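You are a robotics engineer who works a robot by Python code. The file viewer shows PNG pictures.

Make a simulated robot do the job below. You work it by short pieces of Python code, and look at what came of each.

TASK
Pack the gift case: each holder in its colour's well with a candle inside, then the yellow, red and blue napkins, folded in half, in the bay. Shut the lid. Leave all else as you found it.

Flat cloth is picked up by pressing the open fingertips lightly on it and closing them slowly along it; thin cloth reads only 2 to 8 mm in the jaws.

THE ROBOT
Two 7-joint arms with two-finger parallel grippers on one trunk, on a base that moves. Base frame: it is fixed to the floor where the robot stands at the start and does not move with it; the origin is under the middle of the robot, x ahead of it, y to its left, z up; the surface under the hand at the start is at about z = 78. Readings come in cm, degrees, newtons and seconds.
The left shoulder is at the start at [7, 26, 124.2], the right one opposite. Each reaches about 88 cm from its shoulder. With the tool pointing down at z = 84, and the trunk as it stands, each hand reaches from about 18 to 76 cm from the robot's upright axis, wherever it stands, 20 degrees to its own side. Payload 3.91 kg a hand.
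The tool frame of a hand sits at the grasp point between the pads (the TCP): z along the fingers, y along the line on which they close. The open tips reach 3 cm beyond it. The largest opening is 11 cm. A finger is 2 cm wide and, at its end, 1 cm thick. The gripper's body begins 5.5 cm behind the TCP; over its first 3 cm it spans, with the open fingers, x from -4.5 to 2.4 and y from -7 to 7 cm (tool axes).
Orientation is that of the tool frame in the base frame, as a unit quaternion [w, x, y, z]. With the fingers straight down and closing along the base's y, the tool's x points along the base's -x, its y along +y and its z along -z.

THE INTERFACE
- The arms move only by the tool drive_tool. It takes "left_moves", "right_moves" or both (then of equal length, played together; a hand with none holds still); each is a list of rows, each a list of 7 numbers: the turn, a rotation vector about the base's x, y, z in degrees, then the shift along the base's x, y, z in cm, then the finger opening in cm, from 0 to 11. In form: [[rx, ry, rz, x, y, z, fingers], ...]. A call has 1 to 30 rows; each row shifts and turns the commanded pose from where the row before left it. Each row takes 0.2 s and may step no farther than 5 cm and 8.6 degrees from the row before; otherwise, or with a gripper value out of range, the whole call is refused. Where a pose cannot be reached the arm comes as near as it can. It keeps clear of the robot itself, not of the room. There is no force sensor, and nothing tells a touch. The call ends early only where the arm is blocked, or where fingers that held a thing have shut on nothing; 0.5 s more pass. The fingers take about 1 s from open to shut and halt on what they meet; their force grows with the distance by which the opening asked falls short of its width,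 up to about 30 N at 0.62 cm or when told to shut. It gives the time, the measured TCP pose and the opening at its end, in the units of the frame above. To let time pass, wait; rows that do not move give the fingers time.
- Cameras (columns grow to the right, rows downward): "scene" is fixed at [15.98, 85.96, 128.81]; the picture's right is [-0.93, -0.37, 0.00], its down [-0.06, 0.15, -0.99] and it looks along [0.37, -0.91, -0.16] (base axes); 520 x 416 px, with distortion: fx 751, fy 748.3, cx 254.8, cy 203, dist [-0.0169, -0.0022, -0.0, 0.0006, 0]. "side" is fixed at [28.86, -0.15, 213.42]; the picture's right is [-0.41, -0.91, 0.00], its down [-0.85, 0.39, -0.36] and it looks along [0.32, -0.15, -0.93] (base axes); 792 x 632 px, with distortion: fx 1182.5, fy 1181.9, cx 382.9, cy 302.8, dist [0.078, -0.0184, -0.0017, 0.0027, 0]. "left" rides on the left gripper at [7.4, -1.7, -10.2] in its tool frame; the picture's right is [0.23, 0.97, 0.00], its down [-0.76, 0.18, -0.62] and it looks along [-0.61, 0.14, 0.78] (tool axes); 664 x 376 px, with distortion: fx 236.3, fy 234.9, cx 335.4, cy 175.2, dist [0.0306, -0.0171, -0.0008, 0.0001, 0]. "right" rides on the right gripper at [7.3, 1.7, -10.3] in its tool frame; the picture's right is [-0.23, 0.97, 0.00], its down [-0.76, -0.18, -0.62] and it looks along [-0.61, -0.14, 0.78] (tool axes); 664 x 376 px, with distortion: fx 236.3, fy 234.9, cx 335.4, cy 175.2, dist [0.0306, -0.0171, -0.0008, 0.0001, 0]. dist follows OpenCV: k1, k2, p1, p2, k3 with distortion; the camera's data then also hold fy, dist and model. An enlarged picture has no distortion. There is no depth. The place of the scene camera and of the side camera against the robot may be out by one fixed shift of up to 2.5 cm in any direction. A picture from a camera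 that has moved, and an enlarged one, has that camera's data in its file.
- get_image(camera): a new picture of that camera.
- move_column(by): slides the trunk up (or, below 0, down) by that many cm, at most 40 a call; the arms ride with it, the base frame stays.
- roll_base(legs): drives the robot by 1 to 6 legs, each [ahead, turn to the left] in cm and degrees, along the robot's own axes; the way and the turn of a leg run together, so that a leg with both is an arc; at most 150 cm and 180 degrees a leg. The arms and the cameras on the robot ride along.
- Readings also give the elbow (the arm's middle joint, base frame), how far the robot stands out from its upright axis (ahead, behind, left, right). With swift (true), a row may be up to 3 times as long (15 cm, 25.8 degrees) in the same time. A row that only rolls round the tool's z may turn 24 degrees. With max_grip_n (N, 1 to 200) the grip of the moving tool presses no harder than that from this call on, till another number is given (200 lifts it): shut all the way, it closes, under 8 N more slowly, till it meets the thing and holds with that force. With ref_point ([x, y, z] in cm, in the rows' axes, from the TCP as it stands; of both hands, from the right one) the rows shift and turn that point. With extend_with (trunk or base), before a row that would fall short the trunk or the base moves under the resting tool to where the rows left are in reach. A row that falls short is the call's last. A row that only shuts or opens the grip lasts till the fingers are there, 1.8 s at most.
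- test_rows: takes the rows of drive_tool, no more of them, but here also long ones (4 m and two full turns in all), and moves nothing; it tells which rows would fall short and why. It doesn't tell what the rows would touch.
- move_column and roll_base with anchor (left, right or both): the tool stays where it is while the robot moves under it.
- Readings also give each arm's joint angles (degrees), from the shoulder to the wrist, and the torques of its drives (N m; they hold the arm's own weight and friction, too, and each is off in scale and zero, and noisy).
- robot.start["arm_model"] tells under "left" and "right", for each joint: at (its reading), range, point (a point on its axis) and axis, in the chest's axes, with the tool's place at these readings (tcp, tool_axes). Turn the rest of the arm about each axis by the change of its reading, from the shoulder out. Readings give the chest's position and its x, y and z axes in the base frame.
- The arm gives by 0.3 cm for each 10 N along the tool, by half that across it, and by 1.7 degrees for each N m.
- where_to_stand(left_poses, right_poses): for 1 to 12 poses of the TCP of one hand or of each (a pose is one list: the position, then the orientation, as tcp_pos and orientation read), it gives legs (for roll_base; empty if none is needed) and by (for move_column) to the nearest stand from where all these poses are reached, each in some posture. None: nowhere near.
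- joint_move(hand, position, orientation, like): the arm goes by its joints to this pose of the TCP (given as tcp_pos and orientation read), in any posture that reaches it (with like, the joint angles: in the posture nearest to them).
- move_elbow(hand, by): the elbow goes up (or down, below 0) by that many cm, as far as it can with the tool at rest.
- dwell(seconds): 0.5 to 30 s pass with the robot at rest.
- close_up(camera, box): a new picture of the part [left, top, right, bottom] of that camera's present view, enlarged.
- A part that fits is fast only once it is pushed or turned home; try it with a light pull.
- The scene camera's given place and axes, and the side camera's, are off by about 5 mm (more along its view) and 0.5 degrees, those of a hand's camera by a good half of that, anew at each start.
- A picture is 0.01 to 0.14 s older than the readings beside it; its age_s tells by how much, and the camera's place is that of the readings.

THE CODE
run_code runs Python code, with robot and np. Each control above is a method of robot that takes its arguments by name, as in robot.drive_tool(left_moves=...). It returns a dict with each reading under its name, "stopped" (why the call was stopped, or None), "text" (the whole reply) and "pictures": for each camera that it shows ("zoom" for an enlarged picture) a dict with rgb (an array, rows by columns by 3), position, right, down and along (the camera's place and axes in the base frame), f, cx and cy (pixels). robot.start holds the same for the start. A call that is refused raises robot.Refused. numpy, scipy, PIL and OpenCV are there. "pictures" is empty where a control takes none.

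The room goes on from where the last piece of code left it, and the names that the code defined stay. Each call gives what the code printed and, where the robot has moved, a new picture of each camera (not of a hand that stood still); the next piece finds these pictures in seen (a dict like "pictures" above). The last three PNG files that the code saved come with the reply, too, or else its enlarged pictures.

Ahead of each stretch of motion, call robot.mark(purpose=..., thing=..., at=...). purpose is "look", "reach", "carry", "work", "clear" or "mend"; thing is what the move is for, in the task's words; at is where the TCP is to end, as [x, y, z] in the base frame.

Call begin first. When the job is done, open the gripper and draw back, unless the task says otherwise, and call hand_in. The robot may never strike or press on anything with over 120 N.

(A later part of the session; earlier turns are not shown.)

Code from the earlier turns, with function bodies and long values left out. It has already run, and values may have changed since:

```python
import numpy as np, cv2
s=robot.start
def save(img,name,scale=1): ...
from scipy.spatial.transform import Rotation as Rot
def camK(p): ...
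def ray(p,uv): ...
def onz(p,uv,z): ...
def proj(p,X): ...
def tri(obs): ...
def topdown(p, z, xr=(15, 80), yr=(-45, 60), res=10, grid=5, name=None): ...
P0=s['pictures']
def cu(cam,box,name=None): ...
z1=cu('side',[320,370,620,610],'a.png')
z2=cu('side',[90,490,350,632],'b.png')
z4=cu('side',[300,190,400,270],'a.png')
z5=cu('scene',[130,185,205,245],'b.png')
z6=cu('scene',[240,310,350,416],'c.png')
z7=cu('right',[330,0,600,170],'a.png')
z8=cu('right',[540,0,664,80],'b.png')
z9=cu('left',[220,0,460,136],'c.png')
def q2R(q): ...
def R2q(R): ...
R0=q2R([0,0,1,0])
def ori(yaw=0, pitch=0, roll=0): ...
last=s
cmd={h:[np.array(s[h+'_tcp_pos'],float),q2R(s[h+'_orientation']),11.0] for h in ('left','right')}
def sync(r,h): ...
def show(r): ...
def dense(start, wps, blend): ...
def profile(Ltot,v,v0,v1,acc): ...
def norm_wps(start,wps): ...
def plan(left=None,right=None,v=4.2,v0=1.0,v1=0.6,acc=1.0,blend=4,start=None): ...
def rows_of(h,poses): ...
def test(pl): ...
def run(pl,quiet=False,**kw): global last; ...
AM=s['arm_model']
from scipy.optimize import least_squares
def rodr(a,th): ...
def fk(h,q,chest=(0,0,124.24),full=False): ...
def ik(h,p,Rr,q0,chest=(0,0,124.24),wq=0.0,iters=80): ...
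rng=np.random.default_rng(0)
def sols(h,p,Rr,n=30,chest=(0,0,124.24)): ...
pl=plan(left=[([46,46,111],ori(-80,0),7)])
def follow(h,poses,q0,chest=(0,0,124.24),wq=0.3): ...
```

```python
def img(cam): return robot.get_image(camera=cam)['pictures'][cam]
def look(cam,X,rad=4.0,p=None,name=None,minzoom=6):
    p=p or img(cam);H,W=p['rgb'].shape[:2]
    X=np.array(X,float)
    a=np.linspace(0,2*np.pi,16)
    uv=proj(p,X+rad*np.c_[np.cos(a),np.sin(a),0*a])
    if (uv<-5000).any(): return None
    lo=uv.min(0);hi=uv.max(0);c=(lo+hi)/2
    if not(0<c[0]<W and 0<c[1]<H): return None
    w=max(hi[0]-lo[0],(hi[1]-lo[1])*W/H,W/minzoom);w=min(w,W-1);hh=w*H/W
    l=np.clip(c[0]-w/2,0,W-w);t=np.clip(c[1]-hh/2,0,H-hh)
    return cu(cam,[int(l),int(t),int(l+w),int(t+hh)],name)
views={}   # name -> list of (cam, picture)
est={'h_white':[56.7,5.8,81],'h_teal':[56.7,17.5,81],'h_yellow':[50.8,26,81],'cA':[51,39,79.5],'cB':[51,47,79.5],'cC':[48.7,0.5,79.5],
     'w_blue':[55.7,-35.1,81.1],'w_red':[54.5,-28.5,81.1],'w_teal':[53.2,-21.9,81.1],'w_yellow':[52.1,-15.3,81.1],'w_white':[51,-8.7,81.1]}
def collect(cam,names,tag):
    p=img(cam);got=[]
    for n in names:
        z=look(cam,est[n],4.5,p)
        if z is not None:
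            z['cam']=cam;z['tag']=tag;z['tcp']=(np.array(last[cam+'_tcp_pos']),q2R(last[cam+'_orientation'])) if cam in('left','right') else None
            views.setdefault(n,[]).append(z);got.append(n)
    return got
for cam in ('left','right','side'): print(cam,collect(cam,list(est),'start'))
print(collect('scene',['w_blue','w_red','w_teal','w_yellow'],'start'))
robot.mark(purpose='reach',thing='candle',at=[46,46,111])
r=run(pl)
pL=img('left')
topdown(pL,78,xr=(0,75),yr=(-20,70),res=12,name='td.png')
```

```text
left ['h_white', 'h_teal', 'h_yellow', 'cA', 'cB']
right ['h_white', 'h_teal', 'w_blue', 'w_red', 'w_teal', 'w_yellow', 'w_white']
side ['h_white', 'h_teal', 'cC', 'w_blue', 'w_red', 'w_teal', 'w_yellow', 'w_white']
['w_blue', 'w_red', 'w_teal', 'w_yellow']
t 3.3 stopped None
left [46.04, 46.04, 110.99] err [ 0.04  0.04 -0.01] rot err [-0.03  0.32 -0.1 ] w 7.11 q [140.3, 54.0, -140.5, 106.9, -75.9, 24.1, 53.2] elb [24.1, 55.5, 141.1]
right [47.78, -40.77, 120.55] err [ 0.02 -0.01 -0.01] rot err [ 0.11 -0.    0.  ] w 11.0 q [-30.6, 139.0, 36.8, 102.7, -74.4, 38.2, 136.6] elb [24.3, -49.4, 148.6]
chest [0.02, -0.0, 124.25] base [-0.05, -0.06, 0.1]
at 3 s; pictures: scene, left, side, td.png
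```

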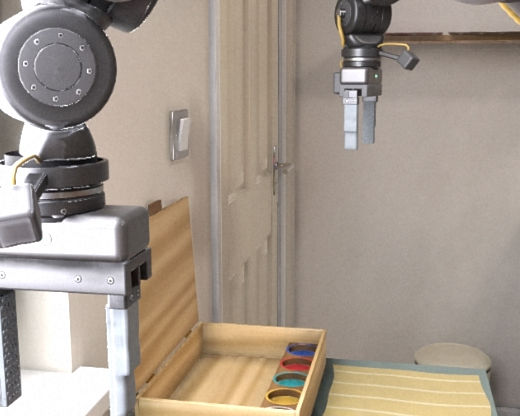

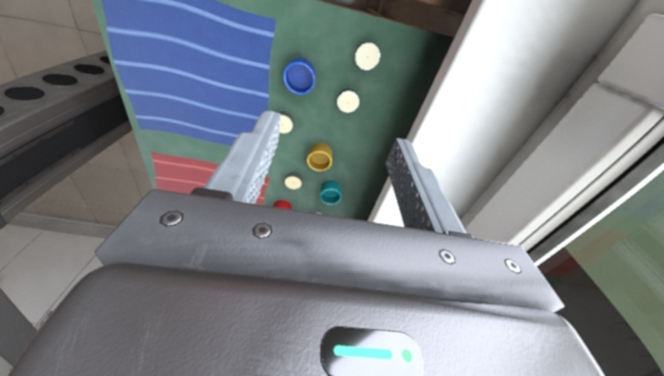

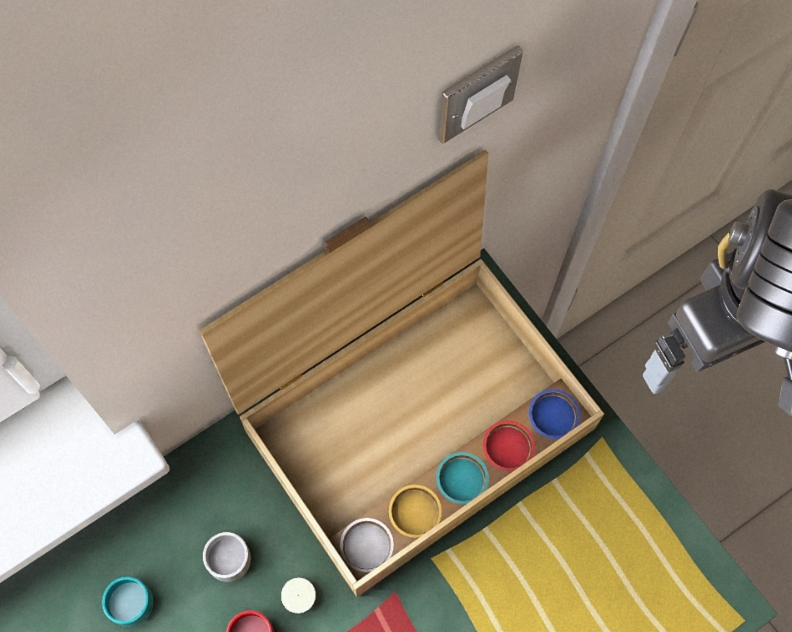

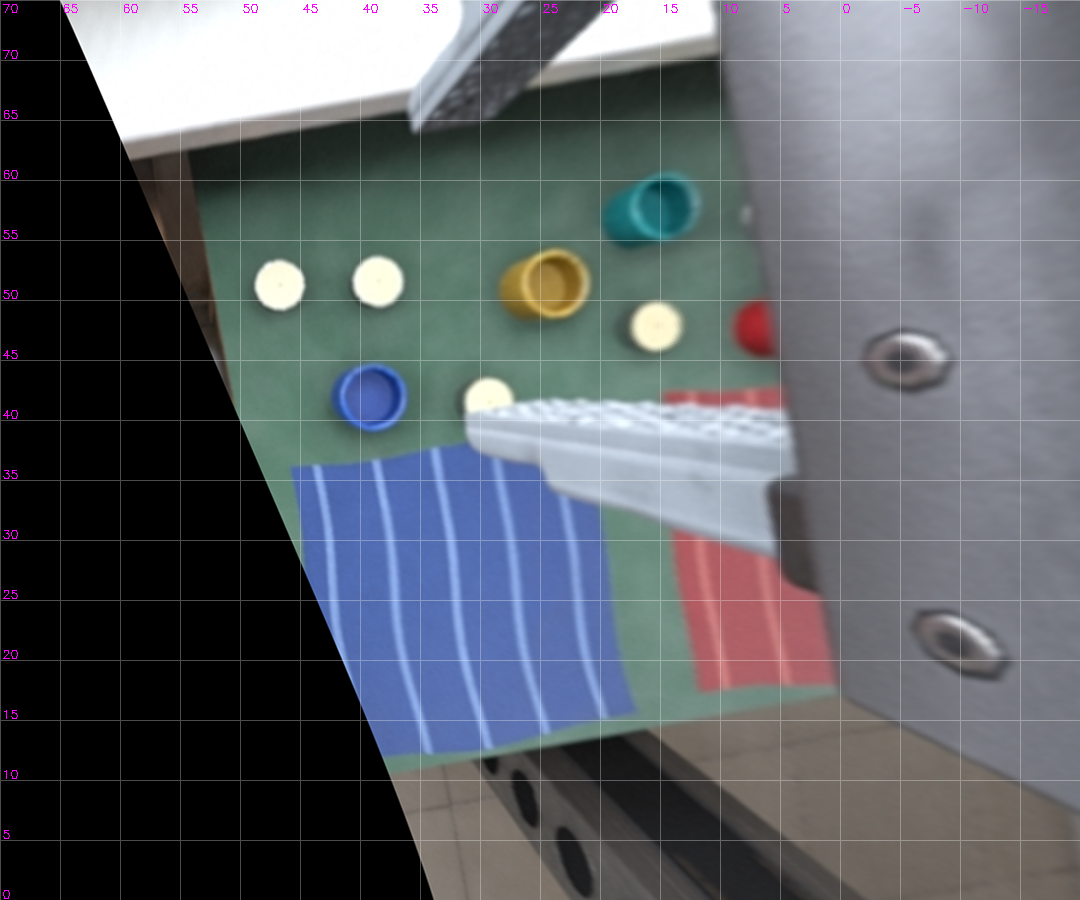

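```python
est.update({'h_blue':[42,40.5,81],'h_red':[47.3,6.8,81],'cD':[41.6,30.3,79.5],'cE':[47.6,16.8,79.5]})
print(collect('left',['h_blue','h_yellow','h_teal','cA','cB','cD','cE'],'L1'))
print(collect('side',['h_teal'],'L1'))
za=cu('left',[0,0,330,376],'a.png')
zb=cu('left',[240,20,420,130],'b.png')
zc=cu('left',[230,110,410,220],'c.png')
```

```text
['h_blue', 'h_yellow', 'h_teal', 'cA', 'cB', 'cD', 'cE']
['h_teal']
at 3 s; pictures: a.png, b.png, c.png
```

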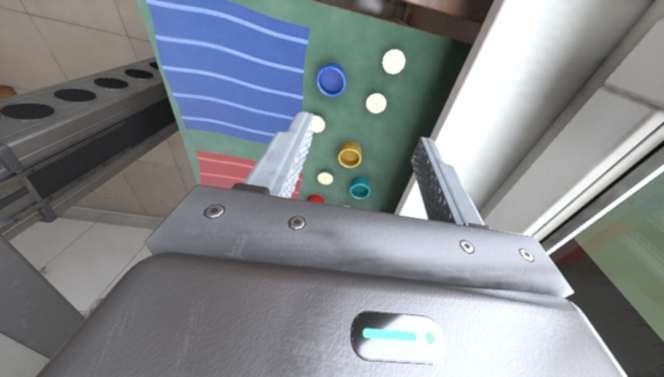

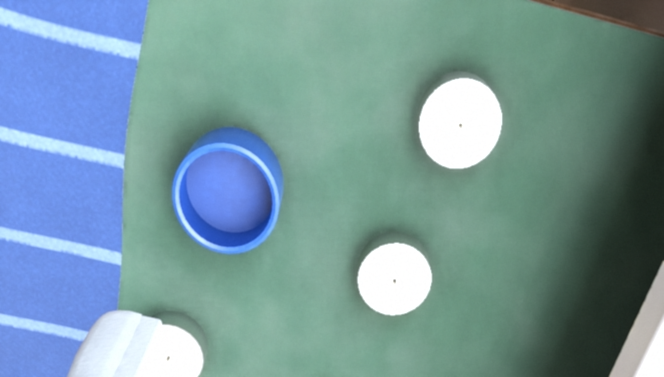

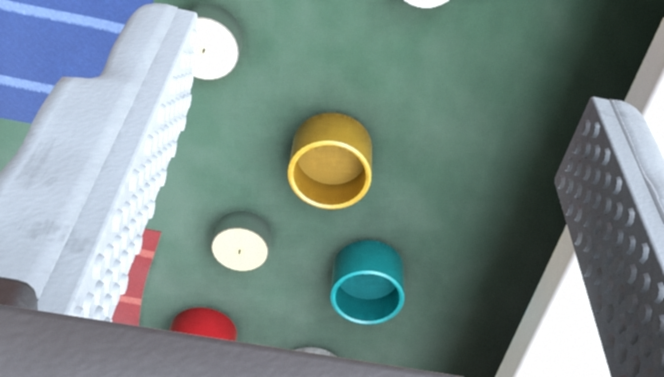

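```python
from scipy.ndimage import map_coordinates, gaussian_filter
from scipy.optimize import minimize
def rect(p,X0,half=4.0,res=40):
    n=int(2*half*res); g=(np.arange(n)-(n-1)/2)/res
    XX,YY=np.meshgrid(X0[0]-g,X0[1]-g,indexing='ij')
    uv=proj(p,np.c_[XX.ravel(),YY.ravel(),np.full(XX.size,X0[2])]).astype(np.float32)
    im=cv2.remap(np.ascontiguousarray(p['rgb']).astype(np.uint8),uv[:,0].reshape(n,n),uv[:,1].reshape(n,n),cv2.INTER_CUBIC,borderMode=cv2.BORDER_REPLICATE)
    return im
def fitring(p,X0,rs,search=1.0,half=4.0,res=40,sig=1.5,fixr=False,amask=None):
    X0=np.array(X0,float);im=rect(p,X0,half,res);n=im.shape[0];c0=(n-1)/2
    f=np.sqrt(im.astype(float)+10)
    gy=np.stack([gaussian_filter(f[...,k],sig,order=(1,0)) for k in range(3)]);gx=np.stack([gaussian_filter(f[...,k],sig,order=(0,1)) for k in range(3)])
    Jyy=(gy*gy).sum(0);Jxx=(gx*gx).sum(0);Jxy=(gx*gy).sum(0)
    a=np.linspace(0,2*np.pi,120,endpoint=False)
    if amask is not None: a=a[amask(np.degrees(a))]   # angle in base frame: 0=+x, 90=+y
    ca,sa=-np.cos(a),-np.sin(a)
    def score(cy,cx,rr):
        t=0
        for r_ in rr:
            co=[cy+r_*res*ca,cx+r_*res*sa]
            v=map_coordinates(Jyy,co,order=1)*ca*ca+map_coordinates(Jxx,co,order=1)*sa*sa+2*map_coordinates(Jxy,co,order=1)*sa*ca
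            t+=np.mean(np.maximum(v,0)**0.3)
        return t
    rs=np.array(rs,float);best=[]
    for dy in np.arange(-search,search+1e-6,0.1):
        for dx in np.arange(-search,search+1e-6,0.1):
            for k in ((1,) if fixr else (0.97,1,1.03)):
                best.append((score(c0+dy*res,c0+dx*res,rs*k),dy,dx,k))
    best.sort(reverse=True);res_=[]
    for _,dy,dx,k in best[:4]:
        if fixr:
            o=minimize(lambda v:-score(c0+v[0]*res,c0+v[1]*res,rs),[dy,dx],method='Nelder-Mead',options=dict(initial_simplex=np.array([dy,dx])+np.r_[np.zeros((1,2)),0.04*np.eye(2)],xatol=1e-3,fatol=1e-6))
            res_.append((o.fun,np.r_[o.x,rs]))
        else:
            x0=np.r_[dy,dx,rs*k]
            o=minimize(lambda v:-score(c0+v[0]*res,c0+v[1]*res,v[2:]),x0,method='Nelder-Mead',options=dict(initial_simplex=x0+np.r_[np.zeros((1,len(x0))),0.04*np.eye(len(x0))],xatol=1e-3,fatol=1e-6))
            res_.append((o.fun,o.x))
    v=min(res_,key=lambda t:t[0])[1]
    X=X0-np.array([v[0],v[1],0])
    vis=im.copy()
    for r_ in v[2:]:
        for aa in np.linspace(0,2*np.pi,36,endpoint=False):
            cv2.circle(vis,(int(round(c0+v[1]*res+r_*res*np.sin(aa))),int(round(c0+v[0]*res+r_*res*np.cos(aa)))),1,(255,0,255),-1)
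    return X,v[2:],vis
def mosaic(ims,labels=None,cols=5,name='m.png',sz=260):
    rows=(len(ims)+cols-1)//cols;M=np.zeros((rows*sz,cols*sz,3),np.uint8)
    for i,im in enumerate(ims):
        t=cv2.resize(im,(sz,sz),interpolation=cv2.INTER_AREA)
        if labels: cv2.putText(t,labels[i],(3,14),cv2.FONT_HERSHEY_SIMPLEX,0.45,(255,255,0),1)
        M[i//cols*sz:(i//cols+1)*sz,i%cols*sz:(i%cols+1)*sz]=t
    save(M,name)
RS={'h':[2.1,2.42],'c':[1.92],'w':[2.6,2.95]}
off={'side':np.array([-1.3,1.35,0]),'scene':np.array([-1.0,0.5,0])}
ims=[];lab=[]
for n,vs in views.items():
    for z in vs:
        X0=np.array(est[n])+off.get(z['cam'],0)
        X,rr,vis=fitring(z,X0,RS[n[0]],search=1.0)
        z['fit']=(X,rr);ims.append(vis);lab.append(f"{n} {z['cam']} {z['tag']}")
        print(n,z['cam'],z['tag'],X,rr)
mosaic(ims[:20],lab[:20],name='m1.png');mosaic(ims[20:],lab[20:],name='m2.png')
```

```text
h_white left start [56.79  5.84 81.  ] [2.2  2.54]
h_white right start [56.72  5.72 81.  ] [2.2  2.51]
h_white side start [55.01  7.09 81.  ] [2.17 2.48]
h_teal left start [56.85 17.69 81.  ] [2.21 2.53]
h_teal right start [56.82 17.44 81.  ] [2.18 2.49]
h_teal side start [55.05 18.75 81.  ] [2.18 2.49]
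h_teal left L1 [56.94 17.15 81.  ] [2.21 2.53]
h_teal side L1 [55.05 18.75 81.  ] [2.18 2.49]
h_yellow left start [50.85 26.22 81.  ] [2.2  2.53]
h_yellow left L1 [50.95 25.73 81.  ] [2.21 2.53]
cA left start [51.29 39.44 79.5 ] [1.93]
cA left L1 [51.38 38.98 79.5 ] [1.93]
cB left start [50.98 47.35 79.5 ] [1.93]
cB left L1 [51.08 46.91 79.5 ] [1.93]
w_blue right start [ 55.82 -35.06  81.1 ] [2.65 3.02]
w_blue side start [ 54.22 -33.46  81.1 ] [2.65 2.96]
w_blue scene start [ 55.66 -35.31  81.1 ] [2.71 3.02]
w_red right start [ 54.64 -28.47  81.1 ] [2.65 3.02]
w_red side start [ 53.04 -27.    81.1 ] [2.64 2.96]
w_red scene start [ 54.42 -28.51  81.1 ] [2.61 2.92]
w_teal right start [ 53.48 -21.88  81.1 ] [2.66 3.01]
w_teal side start [ 51.86 -20.52  81.1 ] [2.66 2.96]
w_teal scene start [ 53.16 -22.01  81.1 ] [2.72 3.02]
w_yellow right start [ 52.29 -15.3   81.1 ] [2.68 3.01]
w_yellow side start [ 50.68 -14.06  81.1 ] [2.65 2.96]
w_yellow scene start [ 51.92 -15.38  81.1 ] [2.72 3.03]
w_white right start [51.12 -8.7  81.1 ] [2.7  3.02]
w_white side start [49.5  -7.58 81.1 ] [2.66 2.96]
cC side start [47.86  1.49 79.5 ] [1.89]
h_blue left L1 [42.08 39.85 81.  ] [2.21 2.54]
cD left L1 [41.68 30.07 79.5 ] [1.91]
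cE left L1 [47.81 16.53 79.5 ] [1.88]
at 3 s; pictures: m1.png, m2.png
```

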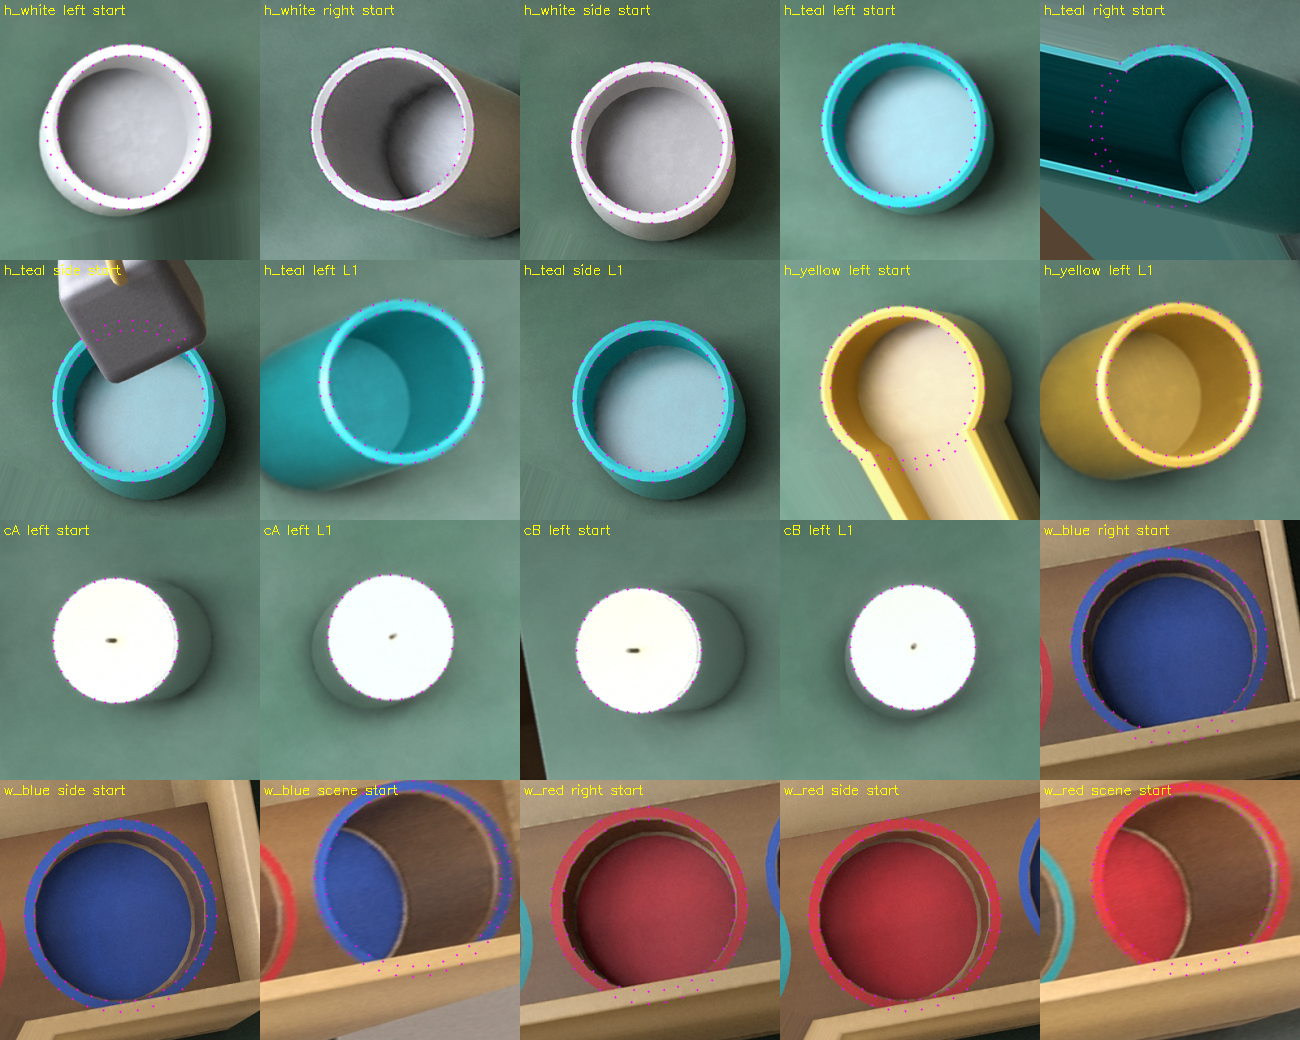

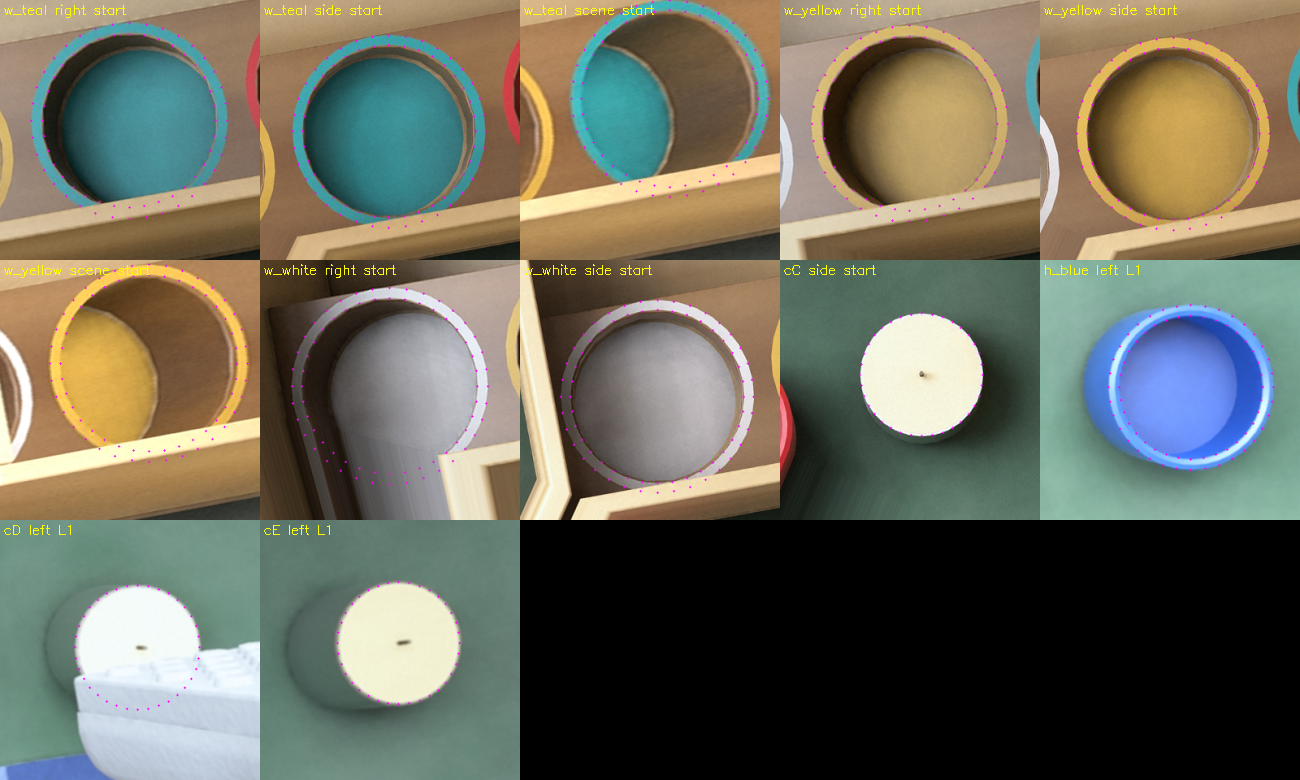

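```python
def tcp_of(h,r=None):
    r=r or last
    return np.array(r[h+'_tcp_pos'],float),q2R(r[h+'_orientation'])
def draw_fingers(p,h,w,T=None):
    P,Rr=T or tcp_of(h);im=np.ascontiguousarray(p['rgb']).astype(np.uint8).copy()
    for sg in (-1,1):
        pts=[(1,sg*w/2,-3),(1,sg*w/2,3),(-1,sg*w/2,3),(-1,sg*w/2,-3)]
        uv=proj(p,P+Rr.apply(pts));cv2.polylines(im,[np.round(uv*16).astype(np.int32)],False,(255,0,255),1,cv2.LINE_AA,4)
        pts=[(1,sg*w/2,3),(1,sg*(w/2+1),3),(1,sg*(w/2+1),0)]
        uv=proj(p,P+Rr.apply(pts));cv2.polylines(im,[np.round(uv*16).astype(np.int32)],False,(0,255,0),1,cv2.LINE_AA,4)
    return im
fl1=cu('left',[200,100,320,168]);fl2=cu('left',[360,125,480,193])
fr1=cu('right',[170,130,290,198]);fr2=cu('right',[390,90,510,158])
M=np.vstack([np.hstack([draw_fingers(fl1,'left',7.11),draw_fingers(fl2,'left',7.11)]),np.hstack([draw_fingers(fr1,'right',11),draw_fingers(fr2,'right',11)])])
save(M,'m.png')
print(fl1['rgb'].shape)
```

```text
(377, 664, 3)
at 3 s; pictures: m.png
```

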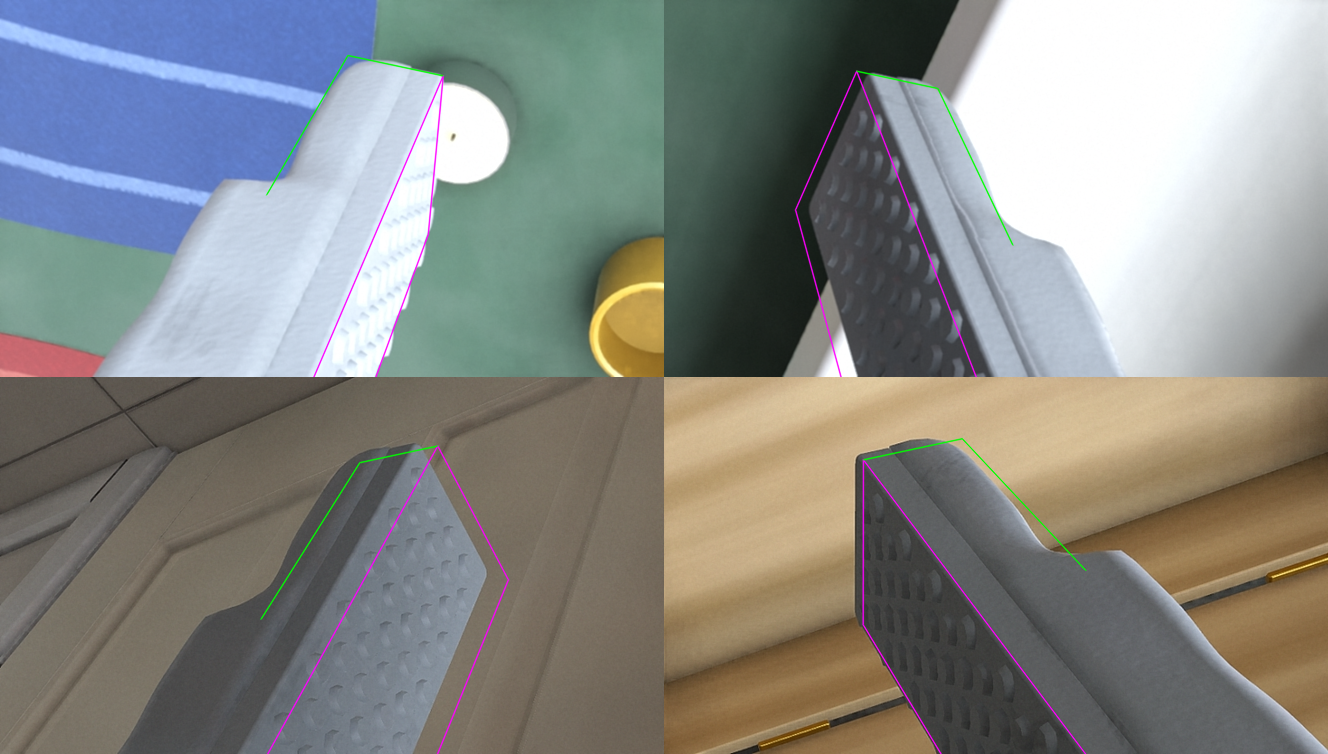

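```python
TL=tcp_of('left');TR=tcp_of('right')
fobs=[('left',fl1,TL,(444,74),(1,-1,7.11)),('left',fl1,TL,(431,234),(-1,-1,7.11)),('left',fl2,TL,(204,72),(1,1,7.11)),('left',fl2,TL,(144,209),(-1,1,7.11)),
      ('right',fr1,TR,(419,66),(1,-1,11)),('right',fr1,TR,(488,196),(-1,-1,11)),('right',fr2,TR,(192,78),(1,1,11)),('right',fr2,TR,(191,240),(-1,1,11))]
CAL={c:np.zeros(6) for c in('left','right','side','scene')}
def corr(p,cam,cal=None,extra=None):
    # correction in the camera's own axes: shift (cm), turn (deg)
    v=CAL[cam] if cal is None else cal
    if extra is not None: v=v+extra
    R=np.array([p['right'],p['down'],p['along']],float)
    U,_,Vt=np.linalg.svd(R);R=U@Vt
    R2=Rot.from_rotvec(v[3:],degrees=True).as_matrix().T@R
    o=dict(p);o['position']=np.array(p['position'])+R.T@v[:3];o['right'],o['down'],o['along']=R2
    return o
OBS=[]  # dict(name,cam,tag,n(2 normalized),ang(radius/dist),p)
def addobs(n,z,X,rr,cam,tag,pused=None,w=1.0):
    pu=pused or z
    R=np.array([pu['right'],pu['down'],pu['along']]);Y=R@(X-pu['position'])
    OBS.append(dict(name=n,cam=cam,tag=tag,d=Y/np.linalg.norm(Y),ang=np.mean(rr)/np.linalg.norm(Y),p={k:z[k] for k in('position','right','down','along')},w=w))
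for n,vs in views.items():
    for z in vs:
        if n=='h_teal' and z['cam']=='side' and z['tag']=='start':continue
        addobs(n,z,*z['fit'],z['cam'],z['tag'],w=0.5 if (z['cam']=='scene' or (n=='h_teal' and z['cam']=='right')) else 1)
G=dict(zh=81.1,zc=79.7,zw=81.1,rh=2.35,rc=1.9,rw=2.84,rec=0.03)
def ba(verbose=True):
    names=sorted({o['name'] for o in OBS});tags=sorted({(o['cam'],o['tag']) for o in OBS if o['cam'] in('left','right')})
    cams=list(CAL);gk=list(G)
    x0=np.r_[np.concatenate([CAL[c] for c in cams]),[G[k] for k in gk],np.concatenate([est[n][:2] for n in names]),np.zeros(6*len(tags))]
    def un(x):
        cal={c:x[6*i:6*i+6] for i,c in enumerate(cams)};k=24
        g=dict(zip(gk,x[k:k+len(gk)]));k+=len(gk)
        xy={n:x[k+2*i:k+2*i+2] for i,n in enumerate(names)};k+=2*len(names)
        ex={t:x[k+6*i:k+6*i+6] for i,t in enumerate(tags)}
        return cal,g,xy,ex
    def res(x,parts=False):
        cal,g,xy,ex=un(x);r=[];cache={}
        for o in OBS:
            key=(o['cam'],o['tag'])
            if key not in cache:
                p=corr(o['p'],o['cam'],cal[o['cam']],ex.get(key));cache[key]=(p['position'],np.array([p['right'],p['down'],p['along']]))
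            c,R=cache[key];k=o['name'][0]
            Y=R@(np.r_[xy[o['name']],g['z'+k]]-c);D=np.linalg.norm(Y)
            sg=0.012+0.0003*min(D,60)
            r.append(np.r_[(Y-o['d']*D)/sg,(o['ang']*D-g['r'+k])/0.02]*o['w'])
        if parts:return r
        for h,p,T,uv,(a,sg,w) in fobs:
            X=T[0]+T[1].apply([a,sg*(w/2+g['rec']),3]);c,v=ray(corr(p,h,cal[h]),uv)
            r.append(np.cross(X-c,v[0])/0.05)
        for c in cams:
            r.append(cal[c]/(np.array([.2,.2,.2,.25,.25,.25]) if c in('left','right') else np.array([1.5,1.5,1.5,.5,.5,.5])))
        for t in tags: r.append(ex[t]/np.array([.04,.04,.04,.08,.08,.08]))
        r.append([(g['rec']-0.03)/0.05])
        return np.concatenate(r)
    o=least_squares(res,x0,loss='soft_l1',f_scale=1.5)
    cal,g,xy,ex=un(o.x)
    cov=np.linalg.inv(o.jac.T@o.jac);sd=np.sqrt(np.diag(cov));_,gs,xys,_=un(sd)
    for c in cams:CAL[c]=cal[c].copy()
    G.update(g)
    for n in names: est[n]=np.r_[xy[n],g['z'+n[0]]]
    if verbose:
        print('cost',round(o.cost,1),'n',len(o.fun));print({c:CAL[c].round(2).tolist() for c in cams});print({k:(round(g[k],3),round(gs[k],3)) for k in gk})
        for n in names: print(n,est[n],xys[n])
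        for ob,rr in zip(OBS,res(o.x,True)):
            if np.abs(rr).max()>2.5: print('  big',ob['name'],ob['cam'],ob['tag'],rr)
ba()
zcol=cu('left',[0,0,180,230],'a.png')
zcol2=cu('left',[0,200,150,376],'b.png')
print(robot.where_to_stand(left_poses=[[55.8,-35.1,84.5]+R2q(ori(-170)),[55.8,-35.1,92]+R2q(ori(-170)),[51,47,82]+R2q(ori(-80)),[42,40,82]+R2q(ori(-80))])['text'])
```

```text
cost 9.7 n 191
{'left': [-0.09, 0.01, 0.02, 0.07, 0.03, 0.03], 'right': [0.09, 0.03, 0.01, -0.1, 0.25, -0.03], 'side': [0.31, -1.34, -0.49, 0.36, 0.12, 0.08], 'scene': [-0.56, -0.63, 1.45, -0.09, 0.22, 0.15]}
{'zh': (np.float64(81.374), np.float64(0.146)), 'zc': (np.float64(79.873), np.float64(0.157)), 'zw': (np.float64(81.903), np.float64(0.145)), 'rh': (np.float64(2.345), np.float64(0.008)), 'rc': (np.float64(1.9), np.float64(0.01)), 'rw': (np.float64(2.809), np.float64(0.008)), 'rec': (np.float64(0.06), np.float64(0.032))}
cA [51.25 39.12 79.87] [0.08 0.08]
cB [50.94 46.97 79.87] [0.08 0.08]
cC [49.5   0.21 79.87] [0.1  0.09]
cD [41.64 30.3  79.87] [0.09 0.12]
cE [47.71 16.91 79.87] [0.1  0.16]
h_blue [42.03 39.99 81.37] [0.09 0.08]
h_teal [56.75 17.55 81.37] [0.08 0.08]
h_white [56.69  5.82 81.37] [0.09 0.08]
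h_yellow [50.82 26.02 81.37] [0.08 0.08]
w_blue [ 55.76 -34.86  81.9 ] [0.13 0.09]
w_red [ 54.58 -28.36  81.9 ] [0.12 0.08]
w_teal [ 53.41 -21.86  81.9 ] [0.11 0.09]
w_white [51.05 -8.87 81.9 ] [0.1 0.1]
w_yellow [ 52.22 -15.37  81.9 ] [0.11 0.09]
legs: [[0.0, -63.4], [16.77, 0.0], [0.0, 33.4]]
by: 0.0
at 3 s; pictures: scene, side, a.png, b.png
```

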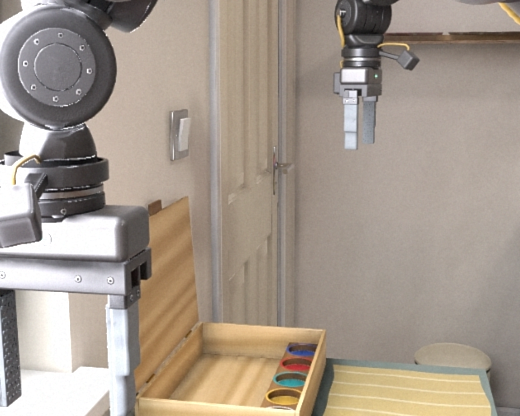

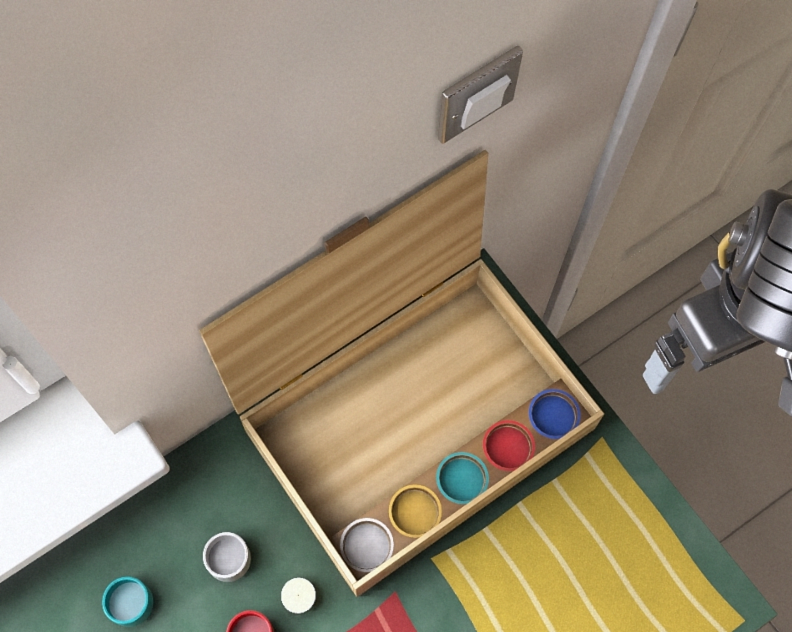

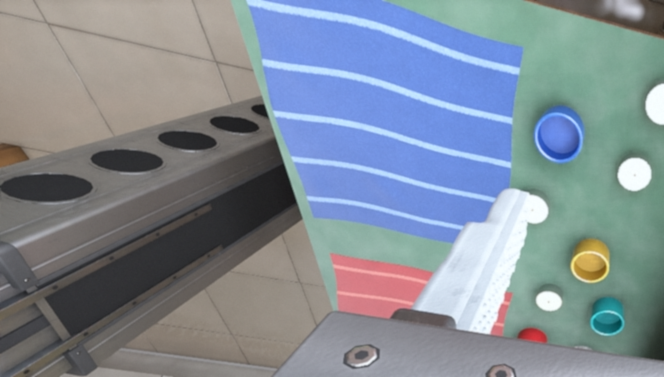

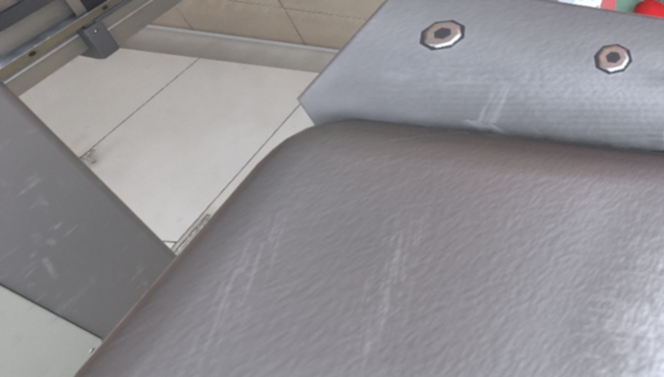

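```python
zc_=corr(zcol,'left')
def vline(p,uvs):
    c,v=ray(p,uvs);az=np.arctan2(v[:,1],v[:,0]);return c[:2],az
for nm,uvs in (('left-front',[(277,141),(120,208),(20,250)]),('right-front',[(301,219),(200,285),(75,366)]),('left-back',[(252,99),(120,133),(20,160)])):
    c,az=vline(zc_,uvs);a=az.mean();print(nm,np.degrees(az),[ (y,round(c[0]+(y-c[1])/np.tan(a),1)) for y in (10,8,6,-6,-8,-10)])
print('table edge',onz(zc_,[(232,2),(280,150),(330,308)],78.2))
print('blue napkin',onz(zc_,[(313,218),(523,46),(247,2)],78.3),'red',onz(zc_,[(331,254)],78.3))
S=lambda p:corr(p,'side');C=lambda p:corr(p,'scene');Lc=lambda p:corr(p,'left');Rc=lambda p:corr(p,'right')
print('near right top',tri([(S(z1),(748,113)),(Rc(z7),(72,137)),(C(z6),(382,77))]))
print('far left top',tri([(Rc(z7),(505,243)),(Lc(z9),(38,280)),(S(P0['side']),(240,416))]))
print('yellow napkin far right',tri([(S(z1),(746,177)),(Rc(z7),(64,124)),(C(z6),(408,214))]))
print('tab',tri([(S(z4),(205,415)),(C(z5),(135,135))]),tri([(S(z4),(528,215)),(C(z5),(208,101))]))
print('sill corner',tri([(Lc(z9),(172,306)),(S(z2),(238,135))]))
# well floor and holder heights
for n in ('w_teal','w_yellow','w_red'):
    z=[v for v in views[n] if v['cam']=='scene'][0]
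    ims=[]
    for zz in (80.2,80.4,80.6,80.8):
        im=rect(C(z),np.r_[est[n][:2],zz]);cv2.circle(im,(160,160),int(2.65*40),(255,0,255),1);ims.append(im)
    if n=='w_teal':A=ims
z=[v for v in views['h_yellow'] if v['tag']=='L1'][0]
for zz in (77.8,78.0,78.2,78.4):
    im=rect(Lc(z),np.r_[est['h_yellow'][:2],zz]);cv2.circle(im,(160,160),int(2.5*40),(255,0,255),1);A.append(im)
for zz in (78.4,78.6,78.8,79.0):
    im=rect(Lc(z),np.r_[est['h_yellow'][:2],zz]);cv2.circle(im,(160,160),int(2.2*40),(255,0,255),1);A.append(im)
mosaic(A,cols=4,sz=320)
def ikb(h,p,Rr,q0,head=0,zc=124.24,base=(0,0),wq=0.3):
    Z=Rot.from_euler('z',-head,degrees=True)
    q,e,el=ik(h,Z.apply(np.array(p,float)-np.r_[base,0]),Z*Rr,q0,(0,0,zc),wq=wq)
    return q,e,Z.inv().apply(el)
for head in (-30,-35,-40,-45):
    for zc in (124.24,116):
        for zt in (85.4,90):
            q,e,el=ikb('left',[55.8,-34.9,zt],ori(-170),[85,0,-100,40,-75,0,0],head,zc);print(head,zc,zt,q.round(0),round(e,2))
```

```text
left-front [-138.48 -138.46 -138.5 ] [(10, np.float64(-5.5)), (8, np.float64(-7.8)), (6, np.float64(-10.1)), (-6, np.float64(-23.6)), (-8, np.float64(-25.9)), (-10, np.float64(-28.1))]
right-front [-127.97 -128.4  -128.76] [(10, np.float64(9.0)), (8, np.float64(7.4)), (6, np.float64(5.8)), (-6, np.float64(-3.7)), (-8, np.float64(-5.3)), (-10, np.float64(-6.9))]
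left-back [-144.51 -144.78 -144.81] [(10, np.float64(-17.7)), (8, np.float64(-20.5)), (6, np.float64(-23.3)), (-6, np.float64(-40.3)), (-8, np.float64(-43.1)), (-10, np.float64(-45.9))]
table edge [[10.58 38.75 78.2 ]
 [12.94 25.18 78.2 ]
 [17.02  0.69 78.2 ]]
blue napkin [[15.84 17.08 78.3 ]
 [36.13 45.95 78.3 ]
 [11.93 39.32 78.3 ]] red [17.71 11.89 78.3 ]
near right top (array([ 52.44, -39.18,  84.46]), [0.57, 1.0, 0.44])
far left top (array([69.59, -1.57, 84.56]), [0.09, 0.12, 0.2])
yellow napkin far right (array([ 51.67, -39.71,  77.94]), [0.06, 0.03, 0.03])
tab (array([ 74.7 , -15.59, 109.71]), [0.0, 0.0]) (array([ 75.49, -20.31, 109.72]), [0.03, 0.03])
sill corner (array([65.01,  7.5 , 93.22]), [0.21, 0.21])
-30 124.24 85.4 [  81.  -23. -147.   14.  -44.   57.   23.] 5.69
-30 124.24 90 [  88.  -23. -147.   22.  -47.   55.   23.] 3.63
-30 116 85.4 [  93.  -23. -147.   27.  -48.   55.   24.] 2.74
-30 116 90 [ 100.  -23. -147.   34.  -48.   56.   25.] 2.15
-35 124.24 85.4 [  84.  -19. -147.   25.  -52.   44.   18.] 0.19
-35 124.24 90 [  90.  -17. -140.   31.  -59.   41.   15.] 0.0
-35 116 85.4 [  94.  -16. -136.   34.  -63.   40.   13.] 0.0
-35 116 90 [ 100.  -15. -134.   38.  -65.   42.   13.] 0.0
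-40 124.24 85.4 [  84.   -8. -121.   31.  -68.   22.    5.] 0.0
-40 124.24 90 [  89.   -5. -118.   40.  -71.   21.    8.] 0.0
-40 116 85.4 [  94.   -4. -119.   45.  -71.   23.   12.] 0.0
-40 116 90 [ 100.   -3. -122.   49.  -71.   28.   15.] 0.0
-45 124.24 85.4 [  84.    5. -111.   47.  -70.   10.   10.] 0.0
-45 124.24 90 [  91.    6. -114.   54.  -70.   14.   15.] 0.0
-45 116 85.4 [  95.    7. -117.   58.  -70.   18.   18.] 0.0
-45 116 90 [ 101.    7. -119.   61.  -71.   23.   21.] 0.0
at 3 s; pictures: m.png
```

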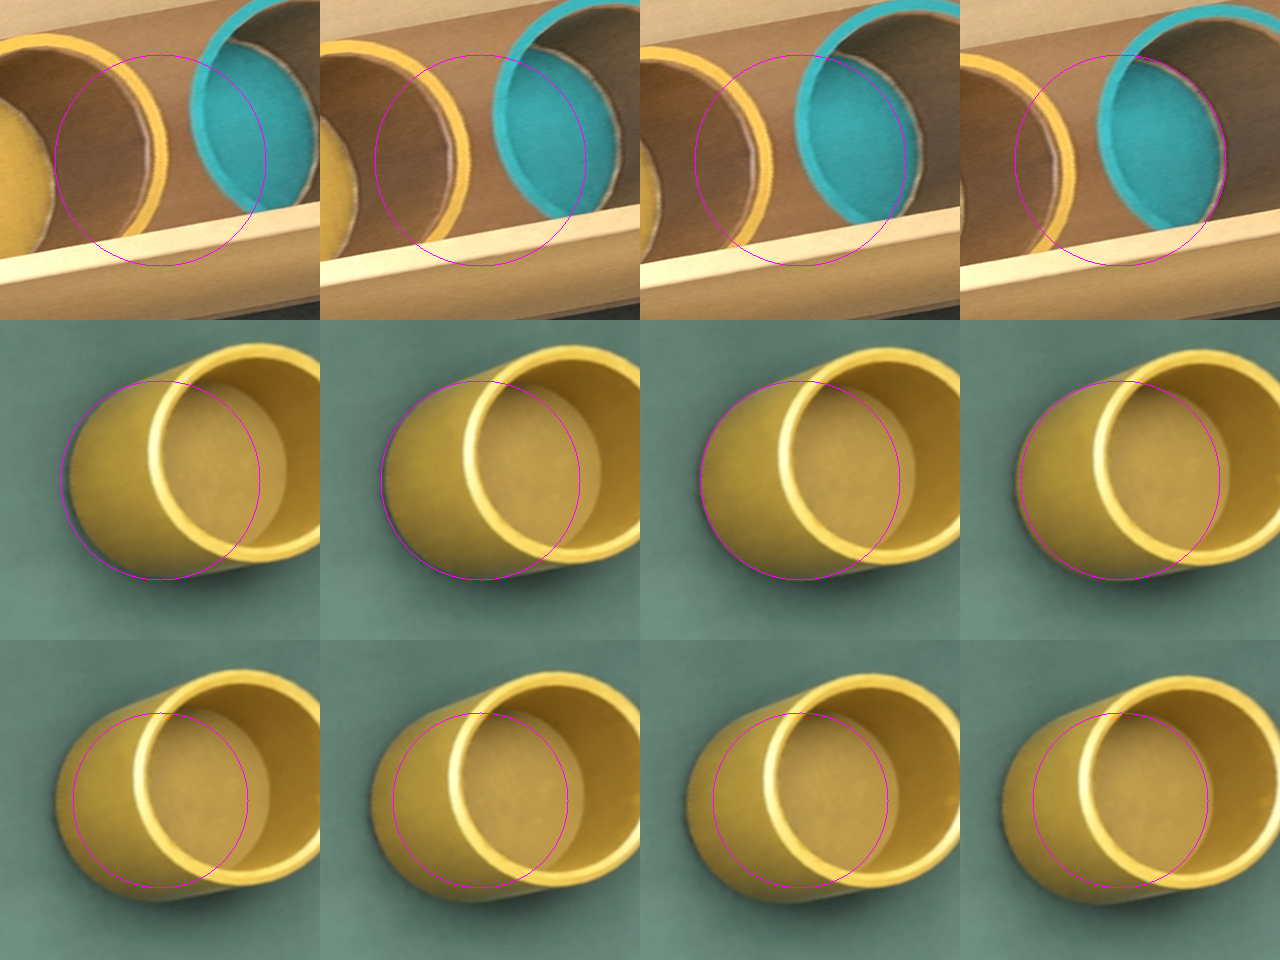

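```python
W=np.array([est['w_'+c] for c in('white','yellow','teal','red','blue')])
ey=(W[0]-W[-1]);ey/=np.linalg.norm(ey);ex=np.array([ey[1],-ey[0],0]);YAW=np.degrees(np.arctan2(ex[1],ex[0]));O=W.mean(0)*[1,1,0]
print(YAW,O,np.linalg.norm(np.diff(W,axis=0),axis=1))
def cw(a,b,z): return O+ex*a+ey*b+np.array([0,0,z])
def wc(X): X=np.array(X,float)-O; return np.stack([X@ex,X@ey,X[...,2]],-1)
def tdc(p,z,ar,br,res=20,grid=1,name=None,lab=None,alpha=0.25):
    xs=ar[1]-(np.arange(int((ar[1]-ar[0])*res)))/res; ys=br[1]-(np.arange(int((br[1]-br[0])*res)))/res
    XX,YY=np.meshgrid(xs,ys,indexing='ij')
    Pw=O+XX.ravel()[:,None]*ex+YY.ravel()[:,None]*ey+np.array([0,0,z])
    uv=proj(p,Pw).astype(np.float32)
    im=cv2.remap(np.ascontiguousarray(p['rgb']).astype(np.uint8),uv[:,0].reshape(XX.shape),uv[:,1].reshape(XX.shape),cv2.INTER_CUBIC)
    if grid:
        ov=im.copy()
        gx=np.arange(np.ceil(ar[0]/grid)*grid,ar[1]+1e-6,grid);gy=np.arange(np.ceil(br[0]/grid)*grid,br[1]+1e-6,grid)
        for x in gx: r=int(round((ar[1]-x)*res)); cv2.line(ov,(0,r),(im.shape[1],r),(255,255,255),1)
        for y in gy: c=int(round((br[1]-y)*res)); cv2.line(ov,(c,0),(c,im.shape[0]),(255,255,255),1)
        im=cv2.addWeighted(im,1-alpha,ov,alpha,0)
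        for x in gx: cv2.putText(im,'%g'%x,(2,int(round((ar[1]-x)*res))-2),cv2.FONT_HERSHEY_SIMPLEX,0.4,(255,0,255),1)
        for y in gy: cv2.putText(im,'%g'%y,(int(round((br[1]-y)*res))+2,12),cv2.FONT_HERSHEY_SIMPLEX,0.4,(255,0,255),1)
    if name: save(im,name)
    return im
zs=cu('side',[220,230,620,610])
tdc(S(zs),84.5,(-6,22),(-20,20),res=32,grid=2,name='a.png')
pS=img('side')
e1=look('side',cw(0,-14,83),5.5,pS);e2=look('side',cw(0,14,83),5.5,pS);e3=look('right',cw(0,-14,83),5.5);e4=look('scene',cw(0,-14,83),5.5)
M=np.vstack([np.hstack([tdc(S(e2),zz,(-5,4),(10,19),res=48),tdc(S(e1),zz,(-5,4),(-19,-10),res=48),tdc(Rc(e3),zz,(-5,4),(-19,-10),res=48)]) for zz in (84.5,81.9)])
save(M,'b.png')
```

```text
10.271983551338343 [ 53.4  -21.86   0.  ] [6.61 6.6  6.6  6.61]
at 3 s; pictures: a.png, b.png
```

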